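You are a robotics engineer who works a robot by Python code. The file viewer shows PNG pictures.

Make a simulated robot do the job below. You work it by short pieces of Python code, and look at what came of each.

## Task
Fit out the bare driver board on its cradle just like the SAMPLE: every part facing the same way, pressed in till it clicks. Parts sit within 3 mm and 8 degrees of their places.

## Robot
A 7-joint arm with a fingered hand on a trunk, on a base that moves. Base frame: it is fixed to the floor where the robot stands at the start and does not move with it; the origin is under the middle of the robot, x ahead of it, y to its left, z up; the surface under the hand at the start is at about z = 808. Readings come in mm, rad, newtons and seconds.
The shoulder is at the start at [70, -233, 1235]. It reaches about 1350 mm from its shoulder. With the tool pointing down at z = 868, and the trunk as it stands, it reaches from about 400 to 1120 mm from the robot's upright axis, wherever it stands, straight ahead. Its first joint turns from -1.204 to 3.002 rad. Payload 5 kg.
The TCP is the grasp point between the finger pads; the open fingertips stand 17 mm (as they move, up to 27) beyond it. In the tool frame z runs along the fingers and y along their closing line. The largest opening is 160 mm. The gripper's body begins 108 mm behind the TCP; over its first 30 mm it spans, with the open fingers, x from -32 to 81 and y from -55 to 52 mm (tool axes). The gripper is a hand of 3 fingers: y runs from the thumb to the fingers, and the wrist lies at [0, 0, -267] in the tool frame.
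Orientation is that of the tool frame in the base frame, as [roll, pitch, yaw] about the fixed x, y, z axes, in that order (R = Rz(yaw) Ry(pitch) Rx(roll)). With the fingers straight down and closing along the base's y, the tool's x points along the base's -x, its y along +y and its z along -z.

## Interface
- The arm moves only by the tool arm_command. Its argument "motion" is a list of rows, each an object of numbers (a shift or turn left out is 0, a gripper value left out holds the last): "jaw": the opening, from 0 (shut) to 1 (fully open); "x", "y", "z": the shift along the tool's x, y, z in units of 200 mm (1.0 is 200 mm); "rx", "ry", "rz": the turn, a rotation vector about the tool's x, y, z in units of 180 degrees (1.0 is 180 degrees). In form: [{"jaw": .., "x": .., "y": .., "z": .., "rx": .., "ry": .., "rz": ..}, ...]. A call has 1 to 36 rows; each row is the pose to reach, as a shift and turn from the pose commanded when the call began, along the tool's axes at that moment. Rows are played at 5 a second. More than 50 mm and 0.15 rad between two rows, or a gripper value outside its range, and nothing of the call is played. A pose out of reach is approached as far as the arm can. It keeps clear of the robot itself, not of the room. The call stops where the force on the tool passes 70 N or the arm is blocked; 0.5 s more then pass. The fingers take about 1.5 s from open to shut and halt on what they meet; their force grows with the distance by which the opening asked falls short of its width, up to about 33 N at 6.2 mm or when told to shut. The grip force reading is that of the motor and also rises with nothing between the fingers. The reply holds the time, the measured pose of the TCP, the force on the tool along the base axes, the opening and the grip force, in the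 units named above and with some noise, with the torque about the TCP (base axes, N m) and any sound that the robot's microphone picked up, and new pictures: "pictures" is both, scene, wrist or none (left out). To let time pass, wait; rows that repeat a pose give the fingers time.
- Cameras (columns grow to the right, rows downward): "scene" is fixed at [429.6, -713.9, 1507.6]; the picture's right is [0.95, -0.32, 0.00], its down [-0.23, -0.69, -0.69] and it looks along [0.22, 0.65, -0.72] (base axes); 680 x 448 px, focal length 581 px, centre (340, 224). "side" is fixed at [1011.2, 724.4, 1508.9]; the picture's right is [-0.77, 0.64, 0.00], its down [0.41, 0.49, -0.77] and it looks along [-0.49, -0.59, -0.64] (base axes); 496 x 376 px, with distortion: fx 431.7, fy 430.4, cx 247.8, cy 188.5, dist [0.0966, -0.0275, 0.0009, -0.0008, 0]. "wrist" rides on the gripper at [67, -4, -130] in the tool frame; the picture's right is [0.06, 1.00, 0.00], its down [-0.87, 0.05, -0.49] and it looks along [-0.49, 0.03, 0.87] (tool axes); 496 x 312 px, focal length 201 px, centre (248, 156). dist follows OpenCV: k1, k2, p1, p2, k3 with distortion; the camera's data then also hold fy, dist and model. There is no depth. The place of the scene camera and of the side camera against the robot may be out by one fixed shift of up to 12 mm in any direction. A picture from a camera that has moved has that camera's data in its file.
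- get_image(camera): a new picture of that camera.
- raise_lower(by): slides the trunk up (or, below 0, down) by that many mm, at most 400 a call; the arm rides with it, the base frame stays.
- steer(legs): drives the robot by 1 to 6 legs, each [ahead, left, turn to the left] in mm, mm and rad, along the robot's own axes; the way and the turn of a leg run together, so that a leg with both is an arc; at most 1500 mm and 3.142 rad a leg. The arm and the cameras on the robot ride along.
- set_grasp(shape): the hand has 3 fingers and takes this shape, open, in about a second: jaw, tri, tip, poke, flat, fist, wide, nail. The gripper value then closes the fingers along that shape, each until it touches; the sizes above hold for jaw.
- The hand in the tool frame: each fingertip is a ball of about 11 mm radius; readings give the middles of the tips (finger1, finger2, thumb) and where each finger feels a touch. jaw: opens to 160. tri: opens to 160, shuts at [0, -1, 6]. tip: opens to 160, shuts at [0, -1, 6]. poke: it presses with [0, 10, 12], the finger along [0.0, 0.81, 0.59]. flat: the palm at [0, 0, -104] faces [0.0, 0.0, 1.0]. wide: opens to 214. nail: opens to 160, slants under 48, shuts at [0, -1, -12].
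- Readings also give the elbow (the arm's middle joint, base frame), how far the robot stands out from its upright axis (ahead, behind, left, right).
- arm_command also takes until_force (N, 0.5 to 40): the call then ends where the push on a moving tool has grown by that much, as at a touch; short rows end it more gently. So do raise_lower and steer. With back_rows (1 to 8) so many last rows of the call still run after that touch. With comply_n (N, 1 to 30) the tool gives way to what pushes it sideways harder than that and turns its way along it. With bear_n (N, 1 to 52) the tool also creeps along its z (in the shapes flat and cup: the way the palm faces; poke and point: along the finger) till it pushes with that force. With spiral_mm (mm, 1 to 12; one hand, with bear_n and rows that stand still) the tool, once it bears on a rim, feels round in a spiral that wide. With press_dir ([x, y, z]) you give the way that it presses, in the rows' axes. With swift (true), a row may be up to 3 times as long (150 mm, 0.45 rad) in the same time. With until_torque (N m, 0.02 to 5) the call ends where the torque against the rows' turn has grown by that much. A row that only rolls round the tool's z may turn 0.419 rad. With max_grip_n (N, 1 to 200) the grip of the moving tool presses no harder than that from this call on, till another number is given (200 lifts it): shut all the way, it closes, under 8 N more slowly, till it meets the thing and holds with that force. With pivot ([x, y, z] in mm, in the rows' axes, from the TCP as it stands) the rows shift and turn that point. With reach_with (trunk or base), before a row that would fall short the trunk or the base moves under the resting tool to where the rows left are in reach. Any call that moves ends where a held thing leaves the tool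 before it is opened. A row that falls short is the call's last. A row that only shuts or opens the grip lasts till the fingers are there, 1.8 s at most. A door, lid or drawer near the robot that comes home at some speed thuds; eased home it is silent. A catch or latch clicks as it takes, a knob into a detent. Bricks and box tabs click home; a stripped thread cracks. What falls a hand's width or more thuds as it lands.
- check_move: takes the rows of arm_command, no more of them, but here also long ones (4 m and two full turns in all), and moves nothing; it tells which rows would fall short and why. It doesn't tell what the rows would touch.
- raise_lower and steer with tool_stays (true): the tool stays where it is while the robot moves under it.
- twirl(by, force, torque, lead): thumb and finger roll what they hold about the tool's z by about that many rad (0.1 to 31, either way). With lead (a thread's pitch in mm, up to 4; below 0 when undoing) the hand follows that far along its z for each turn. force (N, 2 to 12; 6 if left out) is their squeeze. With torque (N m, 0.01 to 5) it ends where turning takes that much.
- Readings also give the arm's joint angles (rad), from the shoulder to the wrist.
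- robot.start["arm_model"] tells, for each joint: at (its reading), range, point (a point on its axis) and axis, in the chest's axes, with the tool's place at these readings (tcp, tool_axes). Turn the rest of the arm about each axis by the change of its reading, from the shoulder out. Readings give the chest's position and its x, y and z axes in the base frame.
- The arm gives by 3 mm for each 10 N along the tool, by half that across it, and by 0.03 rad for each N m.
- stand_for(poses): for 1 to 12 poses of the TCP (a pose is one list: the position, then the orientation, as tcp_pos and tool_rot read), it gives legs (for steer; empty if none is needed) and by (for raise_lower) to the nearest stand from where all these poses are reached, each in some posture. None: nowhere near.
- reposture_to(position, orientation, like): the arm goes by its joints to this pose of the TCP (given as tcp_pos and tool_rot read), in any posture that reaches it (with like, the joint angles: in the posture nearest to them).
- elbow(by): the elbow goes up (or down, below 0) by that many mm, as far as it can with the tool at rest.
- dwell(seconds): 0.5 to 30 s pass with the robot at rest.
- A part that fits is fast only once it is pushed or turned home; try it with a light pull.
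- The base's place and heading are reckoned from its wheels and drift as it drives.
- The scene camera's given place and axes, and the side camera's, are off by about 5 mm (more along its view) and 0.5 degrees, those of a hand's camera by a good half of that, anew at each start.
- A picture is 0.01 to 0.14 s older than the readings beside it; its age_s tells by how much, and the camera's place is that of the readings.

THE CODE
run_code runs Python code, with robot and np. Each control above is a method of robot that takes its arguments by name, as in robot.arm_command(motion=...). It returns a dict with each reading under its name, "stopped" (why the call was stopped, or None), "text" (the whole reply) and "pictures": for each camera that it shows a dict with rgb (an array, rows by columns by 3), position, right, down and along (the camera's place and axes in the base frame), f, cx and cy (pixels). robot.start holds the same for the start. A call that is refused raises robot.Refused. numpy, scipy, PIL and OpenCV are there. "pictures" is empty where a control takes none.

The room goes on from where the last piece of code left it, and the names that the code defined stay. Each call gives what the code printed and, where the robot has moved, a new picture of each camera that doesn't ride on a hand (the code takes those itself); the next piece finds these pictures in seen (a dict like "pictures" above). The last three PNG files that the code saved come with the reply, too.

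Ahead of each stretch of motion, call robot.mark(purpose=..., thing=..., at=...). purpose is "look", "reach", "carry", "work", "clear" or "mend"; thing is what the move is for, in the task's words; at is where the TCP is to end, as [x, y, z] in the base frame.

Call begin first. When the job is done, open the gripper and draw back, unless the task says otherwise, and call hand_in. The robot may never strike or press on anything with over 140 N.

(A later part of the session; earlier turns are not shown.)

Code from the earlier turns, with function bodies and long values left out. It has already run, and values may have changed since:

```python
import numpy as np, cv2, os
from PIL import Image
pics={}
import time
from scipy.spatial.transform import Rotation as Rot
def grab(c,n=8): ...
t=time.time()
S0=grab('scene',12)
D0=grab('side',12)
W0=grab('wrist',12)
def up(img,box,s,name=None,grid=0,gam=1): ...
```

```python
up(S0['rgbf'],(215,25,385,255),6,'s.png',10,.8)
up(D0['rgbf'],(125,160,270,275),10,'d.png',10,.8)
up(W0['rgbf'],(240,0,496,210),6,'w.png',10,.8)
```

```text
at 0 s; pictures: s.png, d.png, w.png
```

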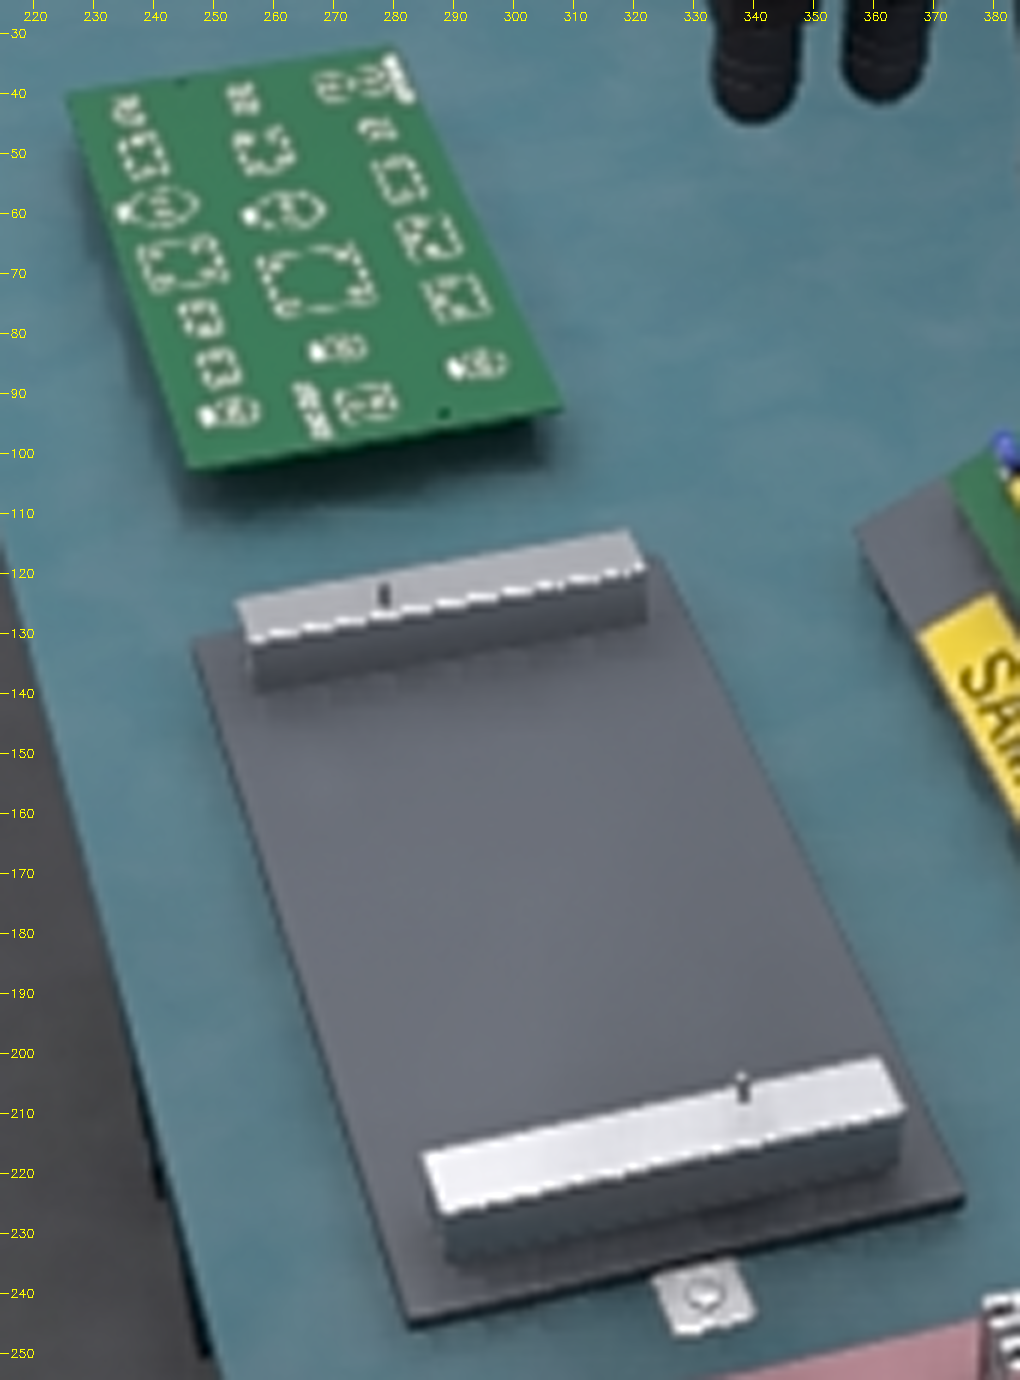

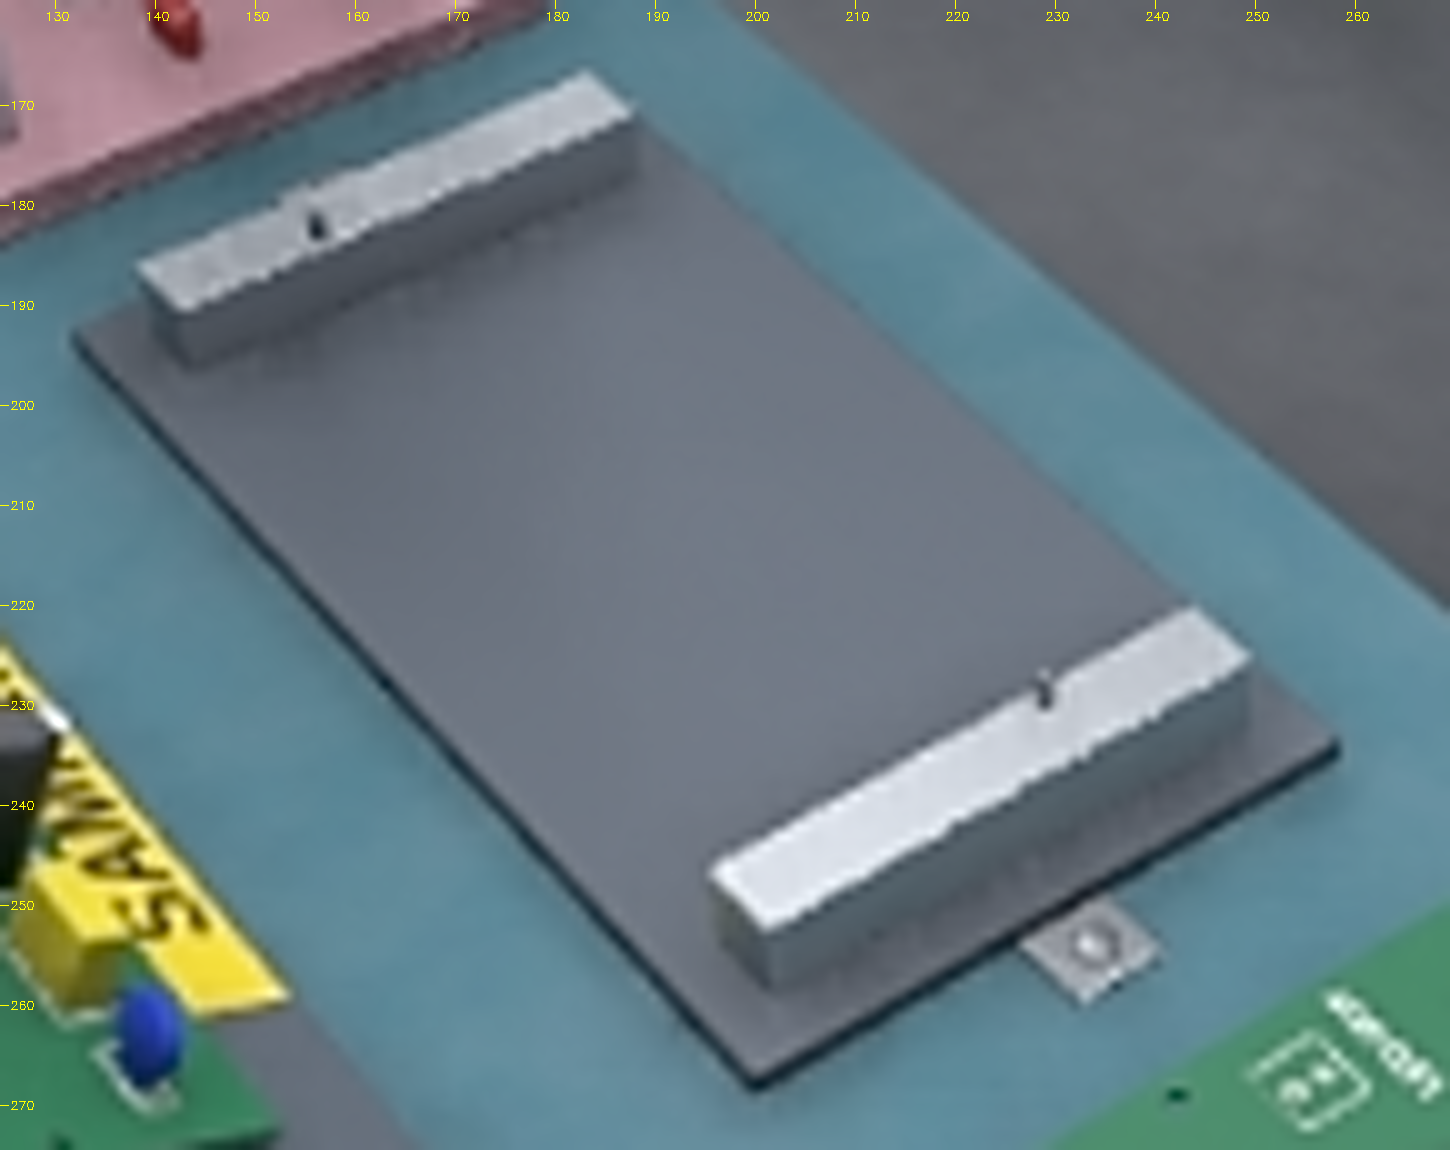

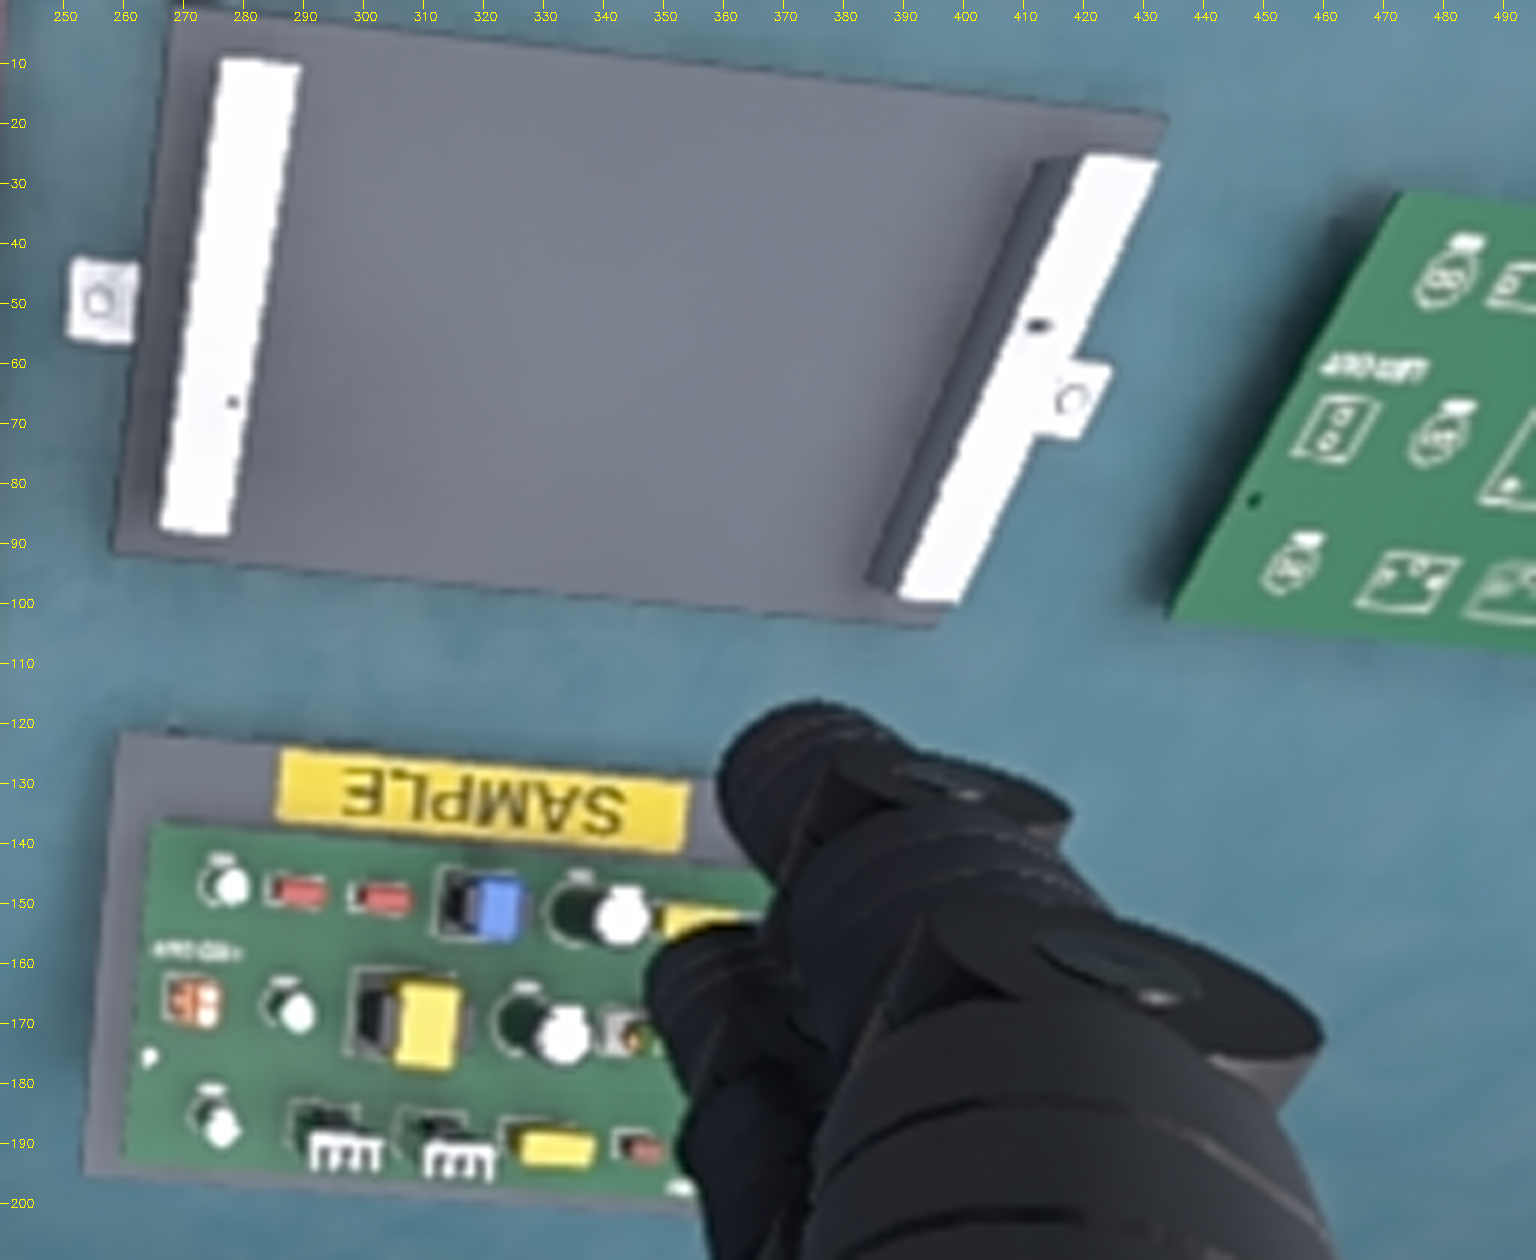

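```python
from scipy.optimize import least_squares
np.set_printoptions(precision=2,suppress=True,linewidth=160)
def camR(c):
    R=np.array([c['right'],c['down'],c['along']]).T
    u,s,vt=np.linalg.svd(R); return u@vt
def proj(c,P):
    P=np.atleast_2d(P).astype(float)
    q=(P-c['position'])@camR(c)
    x=q[:,0]/q[:,2];y=q[:,1]/q[:,2]
    if 'dist' in c:
        k1,k2,p1,p2,k3=c['dist'];r2=x*x+y*y;f=1+k1*r2+k2*r2*r2+k3*r2**3
        x,y=x*f+2*p1*x*y+p2*(r2+2*x*x),y*f+p1*(r2+2*y*y)+2*p2*x*y
    return np.stack([c['f']*x+c['cx']+PO,c.get('fy',c['f'])*y+c['cy']+PO],1)
PO=-0.5
def ray(c,uv):
    uv=np.atleast_2d(uv).astype(float)
    x=(uv[:,0]-c['cx']-PO)/c['f'];y=(uv[:,1]-c['cy']-PO)/c.get('fy',c['f'])
    if 'dist' in c:
        q=cv2.undistortPoints(np.stack([x,y],1)[:,None],np.eye(3),np.array(c['dist'],float))[:,0];x,y=q[:,0],q[:,1]
    return np.stack([x,y,np.ones_like(x)],1)@camR(c).T
def onz(c,uv,z):
    d=ray(c,uv);return c['position']+d*((z-c['position'][2])/d[:,2])[:,None]
def tri(obs):
    A=np.zeros((3,3));b=np.zeros(3)
    for c,uv in obs:
        d=ray(c,uv)[0];d/=np.linalg.norm(d);M=np.eye(3)-np.outer(d,d);A+=M;b+=M@c['position']
    return np.linalg.solve(A,b)
def px(box,d): 
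    x0,y0,s=box
    return {k:np.array([x0+v[0]/s-.5,y0+v[1]/s-.5]) for k,v in d.items()}
oS={**px((215,25,6),dict(bA=(188,468),bB=(565,408),bC=(393,42),bD=(65,95),h1=(444,413),h2=(181,82),r1sl=(422,1153),r1ll=(880,1056),r1ls=(907,1108),r1ss=(442,1215),r2sl=(235,600),r2ll=(628,530),r2ls=(646,570),r2ss=(249,643),p1=(743,1099),p2=(385,604),plls=(966,1195),plsl=(192,640))),
    **px((280,225,6),dict(fsl=(20,252),fll=(922,40),fls=(1440,945),fss=(335,1277))),
    **px((350,60,8),dict(sA=(590,1043),sB=(1142,738),sC=(645,90),sD=(183,358)))}
oD={**px((125,160,10),dict(r1ss=(586,70),r1sl=(636,113),r1ll=(183,312),r1ls=(136,265),r2ss=(1193,606),r2sl=(1250,656),r2ll=(768,930),r2ls=(709,873),p1=(318,234),p2=(1045,703),plls=(70,335),plll=(757,1080),plsl=(1340,742))),
    **px((45,110,10),dict(fss=(876,66),fsl=(1350,478),fll=(472,836),fls=(60,338))),
    **px((20,190,8),dict(sB=(143,145),sC=(542,768),sD=(1066,660))),
    **px((215,240,8),dict(bA=(468,62),bB=(72,306),bD=(1257,768),h1=(221,236),h2=(1094,858)))}
oW={**px((240,0,6),dict(r1ss=(221,58),r1sl=(301,65),r1ll=(229,536),r1ls=(160,531),r2ss=(1085,154),r2sl=(1160,160),r2ll=(958,604),r2ls=(897,599),p1=(232,401),p2=(1032,326),plls=(110,552),plll=(938,628),plsl=(1170,116),bA=(1400,191),bB=(1168,617),h1=(1255,500),sA=(153,820),sB=(122,1160))),
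    **px((70,0,8),dict(fls=(303,932),fll=(1305,1015)))}
def pert(c,v):
    q=dict(c);R=Rot.from_rotvec(v[3:6]).as_matrix()@camR(c)
    q['position']=c['position']+v[:3];q['right'],q['down'],q['along']=R.T;return q
cams=[S0,D0,W0];O=[oS,oD,oW]
names=[k for k in sorted(set(oS)|set(oD)|set(oW)) if sum(k in o for o in O)>1]
X0=np.array([tri([(c,o[k]) for c,o in zip(cams,O) if k in o]) for k in names])
def res(x):
    X=x[18:].reshape(-1,3);r=[]
    for i,(c,o) in enumerate(zip(cams,O)):
        cc=pert(c,x[6*i:6*i+6]);idx=[j for j,k in enumerate(names) if k in o]
        r.append(((proj(cc,X[idx])-np.array([o[names[j]] for j in idx]))/.3).ravel())
        r.append(x[6*i:6*i+3]/(8 if i<2 else 2));r.append(x[6*i+3:6*i+6]/(.006 if i<2 else .004))
    return np.concatenate(r)
s=least_squares(res,np.r_[np.zeros(18),X0.ravel()],x_scale='jac')
print(np.sqrt(np.mean(s.fun**2)));print(s.x[:18].reshape(3,6)*[1,1,1,57.3,57.3,57.3])
PT=dict(zip(names,s.x[18:].reshape(-1,3)))
for k in names: print(k,PT[k])
Sc,Dc,Wc=[pert(c,s.x[6*i:6*i+6]) for i,c in enumerate(cams)]
```

```text
0.4562005793715405
[[ 4.33  1.2  -4.18 -0.16 -0.03 -0.05]
 [ 2.6   2.45 -2.44 -0.2   0.02 -0.06]
 [-0.43 -0.23  0.41  0.17 -0.02  0.03]]
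bA [569.   275.47 823.92]
bB [698.63 272.38 823.03]
bD [576.18 536.01 822.94]
fll [ 782.65 -154.88  812.31]
fls [ 775.41 -435.63  813.15]
fsl [ 532.64 -148.34  811.26]
fss [ 524.86 -429.33  813.15]
h1 [657.83 279.84 824.76]
h2 [620.62 528.01 824.59]
p1 [648.77 -69.94 828.08]
p2 [611.46 177.63 828.16]
plll [711.25 206.99 804.01]
plls [ 703.29 -102.78  803.98]
plsl [552.95 210.88 804.13]
r1ll [690.3  -65.13 827.48]
r1ls [690.   -88.17 828.51]
r1sl [559.86 -62.07 827.9 ]
r1ss [559.43 -85.46 827.61]
r2ll [696.96 192.51 827.33]
r2ls [696.64 170.83 826.65]
r2sl [566.59 195.21 827.97]
r2ss [566.14 173.39 826.7 ]
sA [795.43 -80.32 833.31]
sB [912.88 -84.09 888.53]
sC [919.72 174.9  887.78]
sD [802.04 177.9  833.72]
at 0 s; pictures: none, as the robot has not moved
```

```python
for i in range(4):
    r=robot.get_image(camera='wrist');p=r['pictures']['wrist'];print(p['position'],p['right']*1000,p['along']*1000,p['age_s'])
print(robot.start['text'][:1500])
print(robot.start['pictures'].keys())
def rect(c,org,ex,ey,xr,yr,s=6,img=None):
    # picture of a plane: columns along ey, rows along ex
    us=np.arange(yr[0],yr[1],1/s)+.5/s;vs=np.arange(xr[0],xr[1],1/s)+.5/s
    U,V=np.meshgrid(us,vs);P=np.asarray(org)+V[...,None]*np.asarray(ex)+U[...,None]*np.asarray(ey)
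    uv=proj(c,P.reshape(-1,3)).reshape(*U.shape,2).astype(np.float32)
    return np.clip(cv2.remap(c['rgbf'] if img is None else img,uv[...,0],uv[...,1],cv2.INTER_CUBIC),0,255).astype(np.uint8)
def ticks(im,xr,yr,s,g=10):
    im=np.ascontiguousarray(im)
    for y in range(int(np.ceil(yr[0]/g))*g,int(yr[1]),g):
        X=int((y-yr[0])*s);cv2.line(im,(X,0),(X,8),(255,255,0),1);cv2.putText(im,str(y),(X-12,20),0,.35,(255,255,0),1)
    for x in range(int(np.ceil(xr[0]/g))*g,int(xr[1]),g):
        Y=int((x-xr[0])*s);cv2.line(im,(0,Y),(8,Y),(255,255,0),1);cv2.putText(im,str(x),(10,Y+4),0,.35,(255,255,0),1)
    return im
def sv(im,n): Image.fromarray(im).save(n)
ey=PT['bD']-PT['bA'];ey[2]=0;ey/=np.linalg.norm(ey);ex=np.array([ey[1],-ey[0],0])
bc=(PT['bB']+PT['bD'])/2;bc[2]=823.6;print(bc,np.degrees(np.arctan2(ex[1],ex[0])))
sv(ticks(rect(Dc,bc,ex,ey,(-75,75),(-140,140),5),(-75,75),(-140,140),5),'d.png')
def Ryaw(a):  # fingers down; a = direction of the tool's x in the base frame, degrees
    return Rot.from_euler('xyz',[np.pi,0,np.radians(a)]).as_matrix()
def Rm(rpy): return Rot.from_euler('xyz',rpy).as_matrix()
p0=np.array(robot.start['tcp_pos']);R0=Rm(robot.start['tool_rot'])
def row(p0,R0,p,R,jaw=None):
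    d=R0.T@(np.asarray(p)-p0)/200;w=Rot.from_matrix(R0.T@R).as_rotvec()/np.pi
    o=dict(x=float(d[0]),y=float(d[1]),z=float(d[2]),rx=float(w[0]),ry=float(w[1]),rz=float(w[2]))
    if jaw is not None:o['jaw']=float(jaw)
    return o
for a in(268.5,88.5):
    r=robot.check_move(motion=[row(p0,R0,[640,0,1000],Ryaw(a)),row(p0,R0,[637,404,900],Ryaw(a)),row(p0,R0,[637,404,825],Ryaw(a)),row(p0,R0,[630,54,835],Ryaw(a)),row(p0,R0,[560,-400,835],Ryaw(a)),row(p0,R0,[750,-400,835],Ryaw(a))])
    print(a,r['text'])
```

```text
[ 612.5 -132.4 1249.8] [-62.4 998.1   0.1] [ 489.6   30.7 -871.5] 0.039
[ 612.5 -132.4 1249.8] [-62.4 998.1   0.1] [ 489.6   30.7 -871.5] 0.039
[ 612.5 -132.4 1249.8] [-62.4 998.1   0.1] [ 489.6   30.7 -871.5] 0.039
[ 612.5 -132.4 1249.8] [-62.4 998.1   0.1] [ 489.6   30.7 -871.5] 0.039
time_s: 0.0
tcp_pos: [678.5, -128.4, 1121.4]
tool_rot: [3.14, -0.003, 3.141]
ft_force: [-0.2, 0.6, 1.2]
wrist_torque: [-0.01, 0.0, -0.02]
grip_width: 160.0
finger_force: 0.0
shape: jaw
fingertips: [[14.9, 89.7, 6.7], [-15.0, 89.8, 6.8], [0.1, -92.7, 4.7]]
joint angles: [2.159, 0.583, -1.826, 1.963, -1.461, 0.476, 1.344]
elbow: [484.2, -513.1, 1500.8]
trunk travel left (down, up): [-625.0, 315.0]
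robot x, y, heading: [0.3, 0.4, -0.002]
stands out: [736.0, 280.0, 280.0, 604.0]
chest position: [4.8, -4.2, 1233.8]
chest axes: [[1.0, 0.0, -0.0043], [0.0, 1.0, 0.0034], [0.0043, -0.0034, 1.0]]
dict_keys(['scene', 'wrist', 'side'])
[637.4 404.2 823.6] -1.5789243816178804
268.5 every row is in reach
fingertips at the last pose, as now bent (base frame): [[659.0, -411.0, 828.0], [660.0, -381.0, 828.0], [841.0, -401.0, 831.0]]
88.5 would fall short: row 1, 2, 3, 4, 5 (row 1: joint 5, 7 at its end (1 is at the shoulder); short by 19.0 mm and 0.157 rad; another posture of the arm reaches the last pose; with reach_with the robot looks for a place from which the rows are in reach)
fingertips at the last pose, as now bent (base frame): [[840.0, -386.0, 829.0], [839.0, -416.0, 829.0], [657.0, -396.0, 830.0]]
at 0 s; pictures: scene, side, d.png
```

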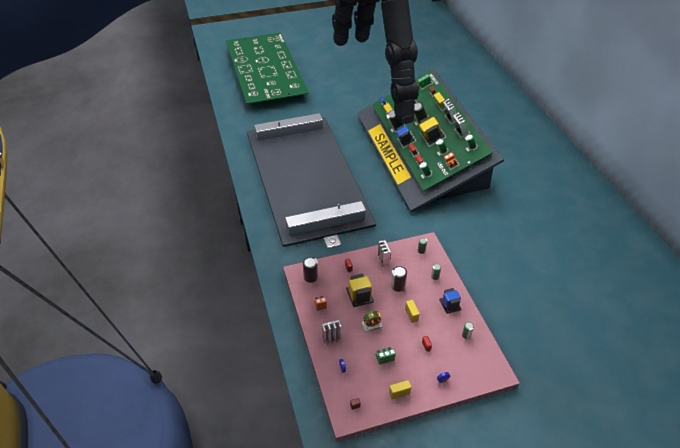

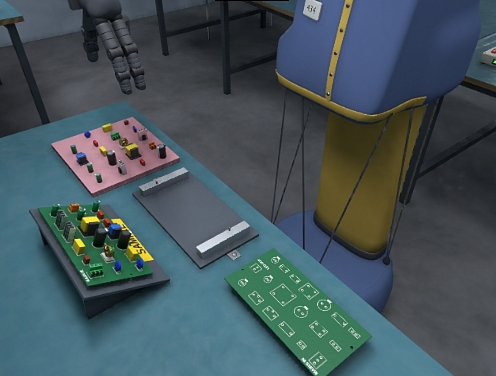

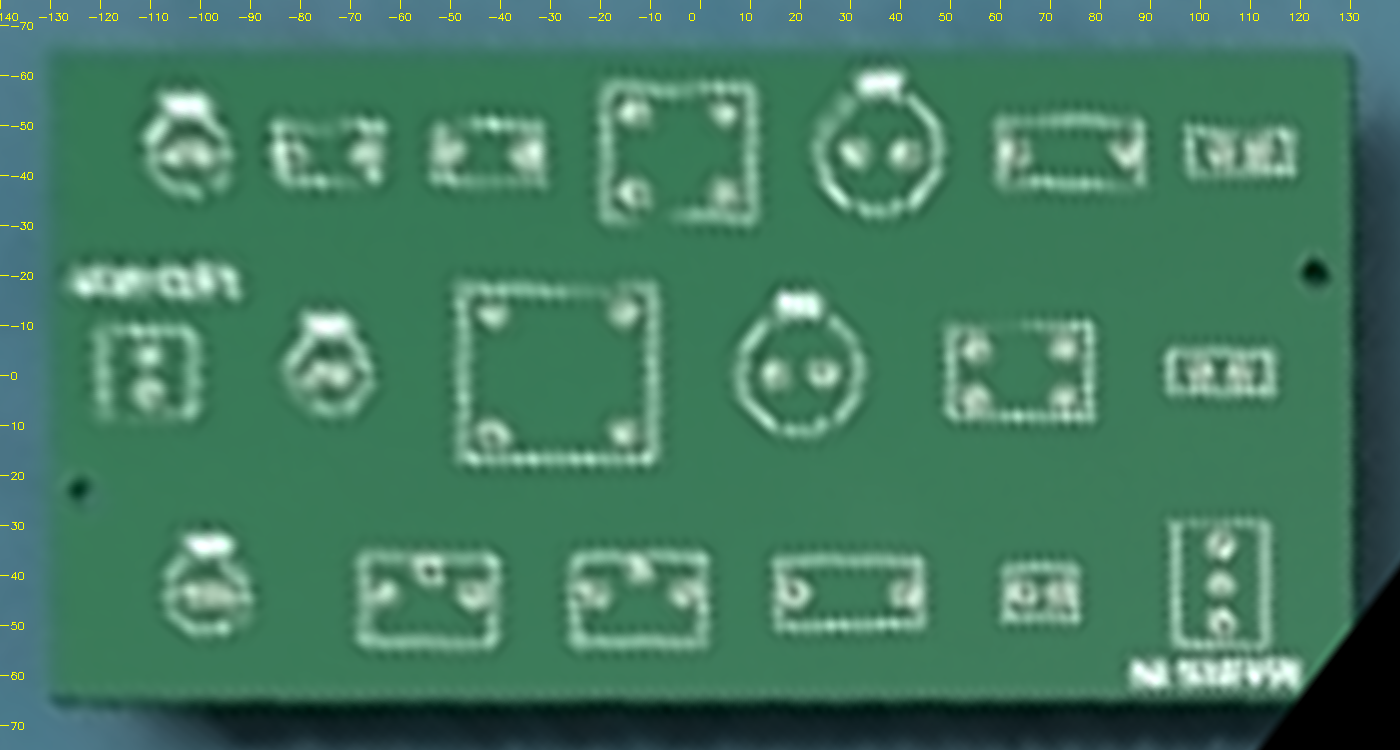

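```python
import pickle
ST=dict(p=np.array(robot.start['tcp_pos']),R=Rm(robot.start['tool_rot']),jaw=1.0)
LOG=[];VIEWS={'w0':W0}
def show(r):
    e=np.array(r['tcp_pos'])-ST['p'];w=Rot.from_matrix(Rm(r['tool_rot'])@ST['R'].T).as_rotvec()
    print('t',r['time_s'],'tcp',r['tcp_pos'],'err',e,'rot err deg',np.degrees(w),'F',r['ft_force'],'T',r['wrist_torque'],'w',r['grip_width'],'ff',r['finger_force'],'stop',r['stopped'])
    known=('time_s','tcp_pos','tool_rot','ft_force','wrist_torque','grip_width','finger_force','shape','elbow','trunk travel','robot x','stands out','chest ','fingertips','joint angles')
    for l in r['text'].split('\n'):
        if not l.startswith(known): print('   |',l)
def send(poses,quiet=False,**kw):
    rows=[row(ST['p'],ST['R'],p,R,j) for p,R,j in poses]
    r=robot.arm_command(motion=rows,**kw)
    ST['p']=np.array(poses[-1][0],float);ST['R']=poses[-1][1]
    js=[j for _,_,j in poses if j is not None]
    if js: ST['jaw']=js[-1]
    LOG.append((dict(ST),kw,{k:v for k,v in r.items() if k!='pictures'}))
    if not quiet: show(r)
    return r
def line(p,R=None,jaw=None,step=40,astep=.14,p0=None,R0=None,j0=None,n=None):
    p0=ST['p'] if p0 is None else np.asarray(p0,float);R0=ST['R'] if R0 is None else R0;j0=ST['jaw'] if j0 is None else j0
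    R=R0 if R is None else R;p=np.asarray(p,float)
    w=Rot.from_matrix(R0.T@R).as_rotvec()
    n=n or max(1,int(np.ceil(max(np.linalg.norm(p-p0)/step,np.linalg.norm(w)/astep))))
    return [(p0+(p-p0)*t,R0@Rot.from_rotvec(w*t).as_matrix(),None if jaw is None else j0+(jaw-j0)*t) for t in np.arange(1,n+1)/n]
def wview(name,n=6):
    v=grab('wrist',n);v['cmd']=dict(ST);v['read']=LOG[-1][2] if LOG else None;VIEWS[name]=v;return v
RB=Ryaw(268.4)
robot.mark(purpose='reach',thing='bare driver board',at=[637,404,826])
r=send(line([645,-50,960],RB));print(r['text'])
v=wview('w1');print(v['position'],v['right'],v['along'])
up(v['rgbf'],(0,0,496,312),3,'w.png',20)
```

```text
t 3.5 tcp [642.7, -47.3, 959.6] err [-2.3  2.7 -0.4] rot err deg [-0.18 -0.32 -0.07] F [0.5, 0.6, -0.4] T [0.02, -0.02, 0.01] w 160.1 ff 0.0 stop None
   | joints allow a turn about the tool's z of: [2.967, -3.142]
time_s: 3.5
tcp_pos: [642.7, -47.3, 959.6]
tool_rot: [-3.136, -0.003, -1.6]
ft_force: [0.5, 0.6, -0.4]
wrist_torque: [0.02, -0.02, 0.01]
grip_width: 160.1
finger_force: 0.0
shape: jaw
fingertips: [[14.9, 90.4, 6.2], [-15.2, 90.0, 6.7], [0.1, -92.7, 4.7]]
joint angles: [2.133, 0.4, -2.098, 2.08, -1.079, 0.304, 0.079]
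elbow: [530.4, -420.3, 1500.6]
joints allow a turn about the tool's z of: [2.967, -3.142]
trunk travel left (down, up): [-625.0, 315.0]
robot x, y, heading: [0.3, 0.4, -0.002]
stands out: [750.0, 280.0, 280.0, 516.0]
chest position: [4.5, -2.5, 1233.8]
chest axes: [[1.0, 0.0001, -0.0045], [-0.0001, 1.0, 0.0028], [0.0045, -0.0028, 1.0]]
[ 645.4 -114.9 1088.8] [-1.   -0.04 -0.01] [-0.01  0.49 -0.87]
at 4 s; pictures: scene, side, w.png
```

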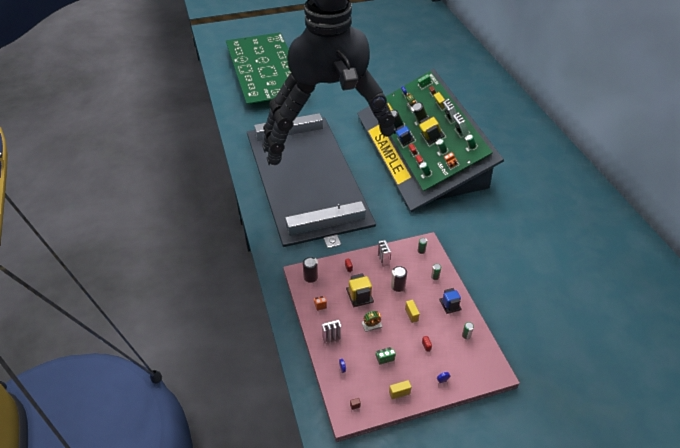

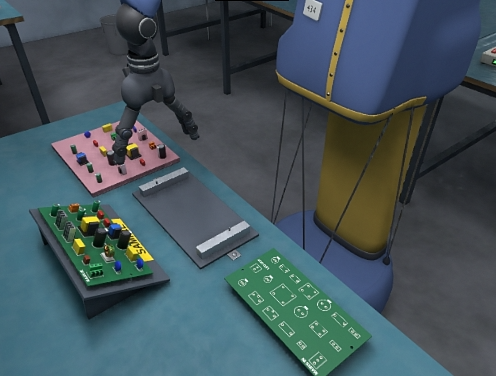

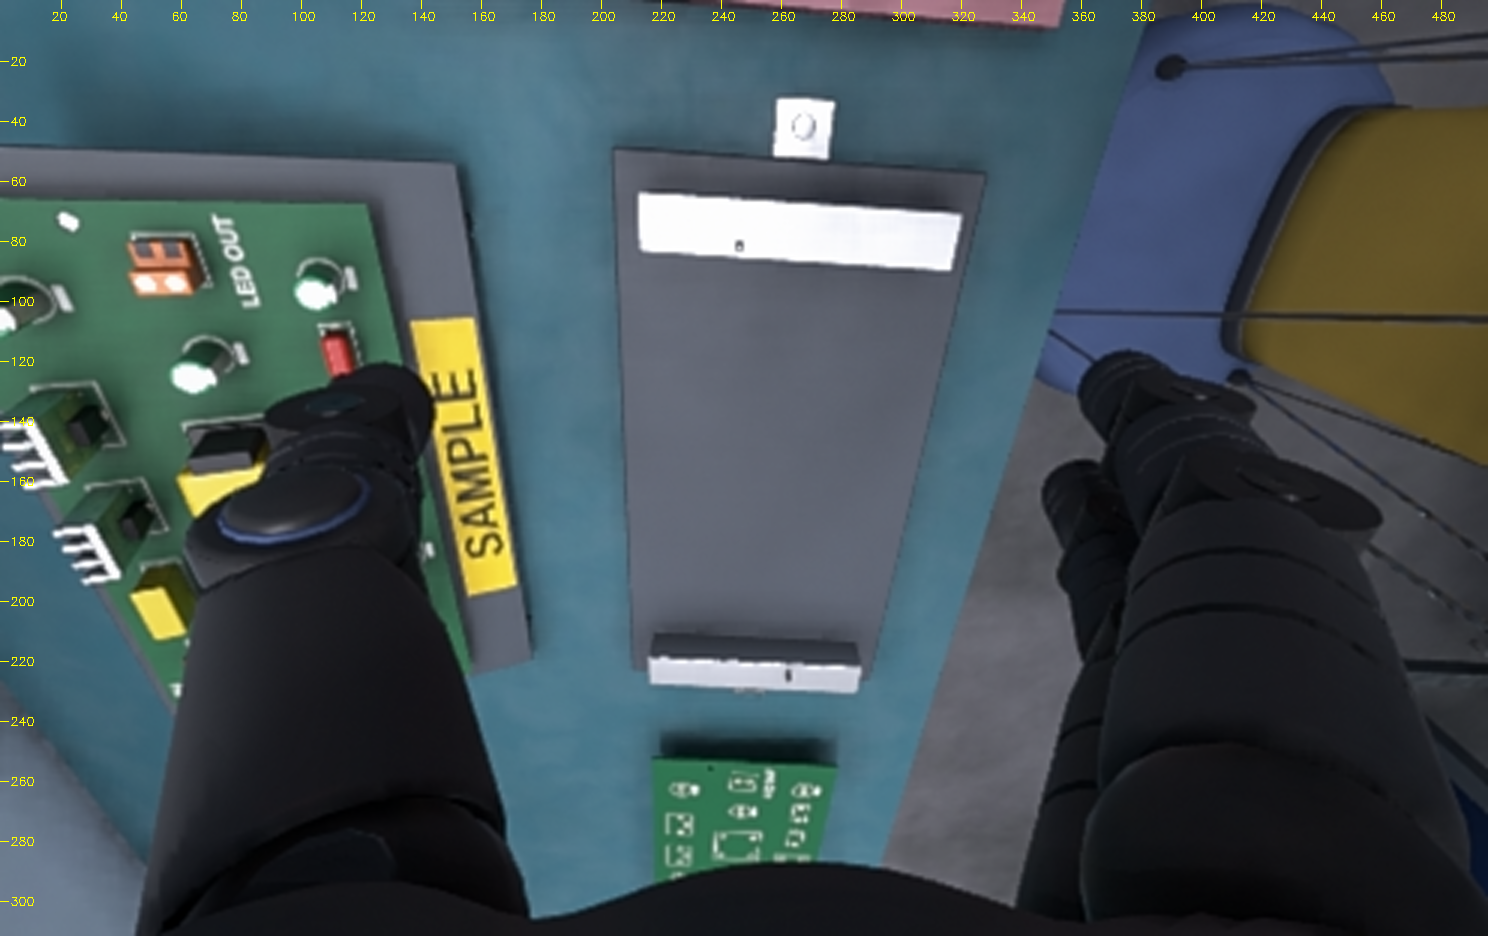

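```python
def camtool(v):
    r=v['read'];R=Rm(r['tool_rot']);return R.T@(v['position']-np.array(r['tcp_pos'])),R.T@camR(v)
W0['read']={k:v for k,v in robot.start.items() if k!='pictures'}
r=send(line([640,200,905],RB))
v=wview('w2')
for k in VIEWS: 
    a,b=camtool(VIEWS[k]);print(k,a,np.degrees(Rot.from_matrix(b).as_rotvec()))
up(v['rgbf'],(0,0,496,312),3,'w.png',20)
```

```text
t 5.5 tcp [635.4, 202.3, 905.2] err [-4.6  2.3  0.2] rot err deg [-0.06 -0.2  -0.07] F [0.3, 0.4, 0.7] T [0.01, 0.01, 0.0] w 160.1 ff 0.1 stop None
   | joints allow a turn about the tool's z of: [2.793, -3.491]
w0 [  66.38   -3.83 -128.21] [-23.6  -22.3   84.29]
w1 [  67.88   -5.39 -128.97] [-23.65 -22.14  84.22]
w2 [  67.88   -6.44 -128.91] [-23.64 -22.02  84.25]
at 6 s; pictures: scene, side, w.png
```

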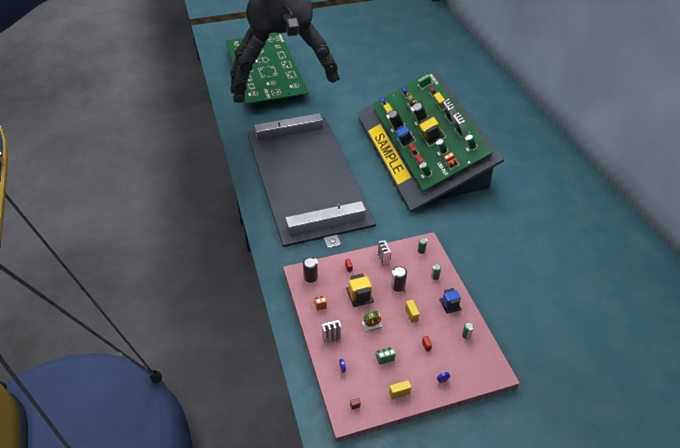

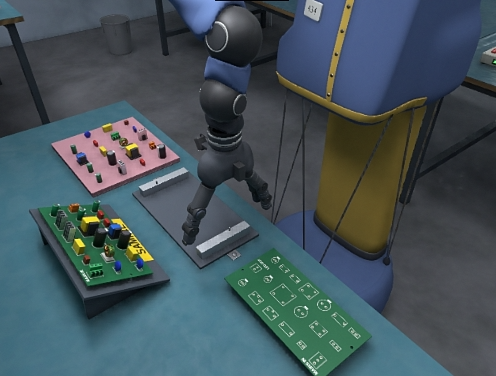

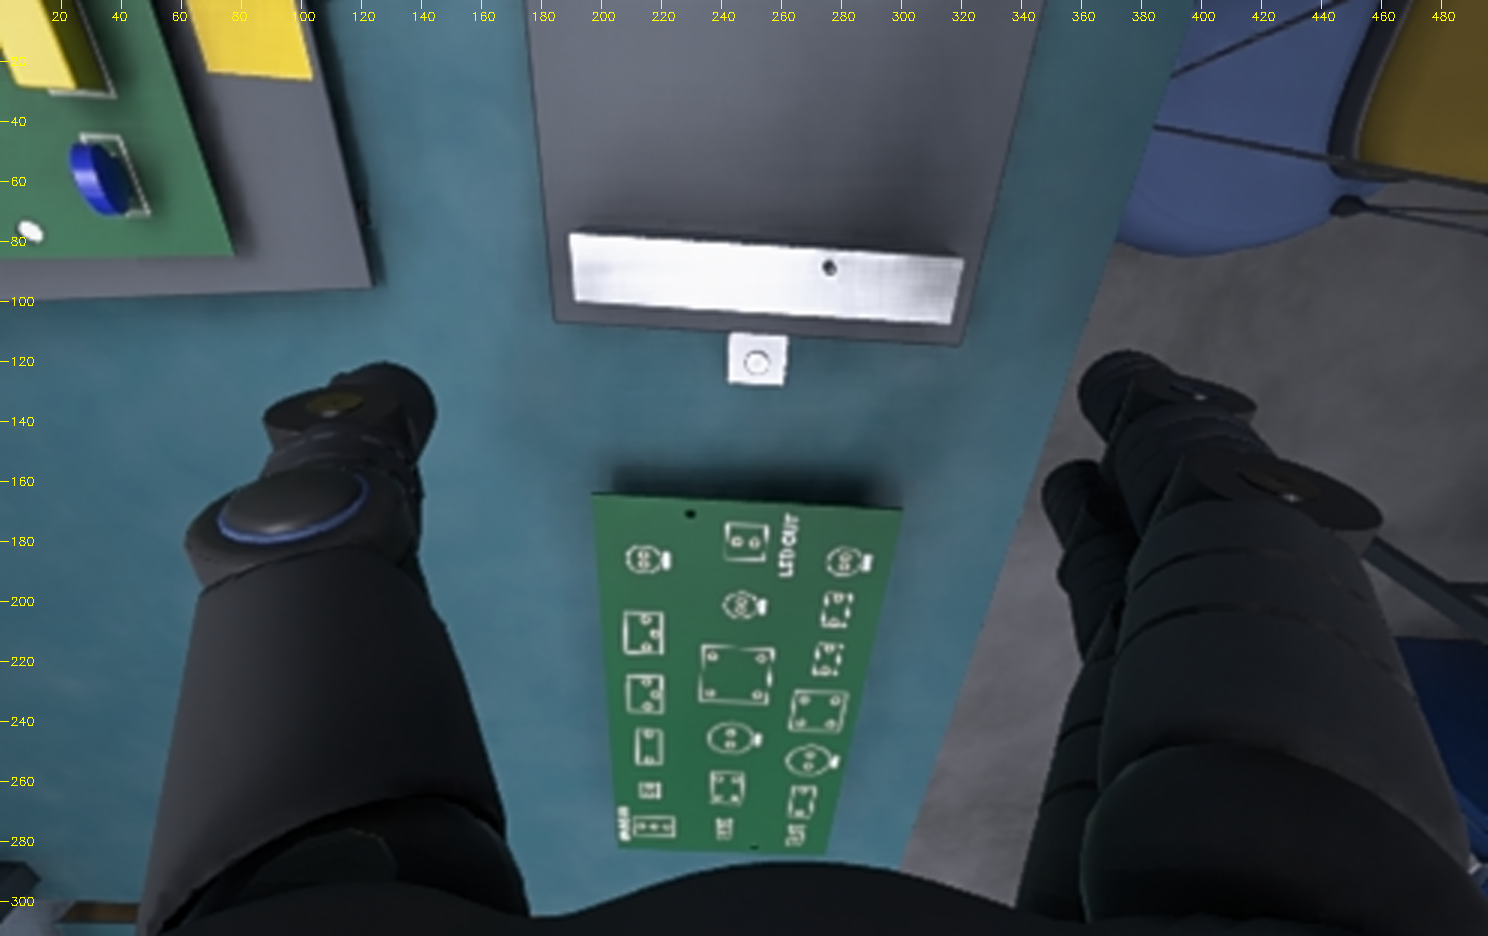

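```python
for k in('w1','w2'):
    v=VIEWS[k];c=v['cmd'];print(k,c['R'].T@(v['position']-c['p']),np.degrees(Rot.from_matrix(c['R'].T@camR(v)).as_rotvec()))
S1=grab('scene',8);D1=grab('side',8)
r=send(line([640,400,880],RB))
v=wview('w3')
for k in ('w3',): 
    a,b=camtool(VIEWS[k]);print(k,a,np.degrees(Rot.from_matrix(b).as_rotvec()))
    v=VIEWS[k];c=v['cmd'];print(k,c['R'].T@(v['position']-c['p']),np.degrees(Rot.from_matrix(c['R'].T@camR(v)).as_rotvec()))
up(v['rgbf'],(0,0,496,312),3,'w.png',20)
up(S1['rgbf'],(350,60,510,215),8,'s.png',10,.8)
```

```text
w1 [  64.86   -2.21 -128.8 ] [-23.25 -22.25  84.24]
w2 [  65.59   -1.23 -129.2 ] [-23.43 -22.14  84.28]
t 7.8 tcp [638.0, 402.2, 876.9] err [-2.   2.2 -3.1] rot err deg [-0.06 -0.2  -0.07] F [0.0, -0.2, -0.2] T [-0.02, 0.02, -0.02] w 160.1 ff 0.1 stop None
   | joints allow a turn about the tool's z of: [2.967, -3.316]
w3 [  68.85   -4.28 -130.82] [-23.61 -22.05  84.23]
w3 [  66.58   -1.66 -127.8 ] [-23.4  -22.17  84.26]
at 8 s; pictures: scene, side, w.png, s.png
```

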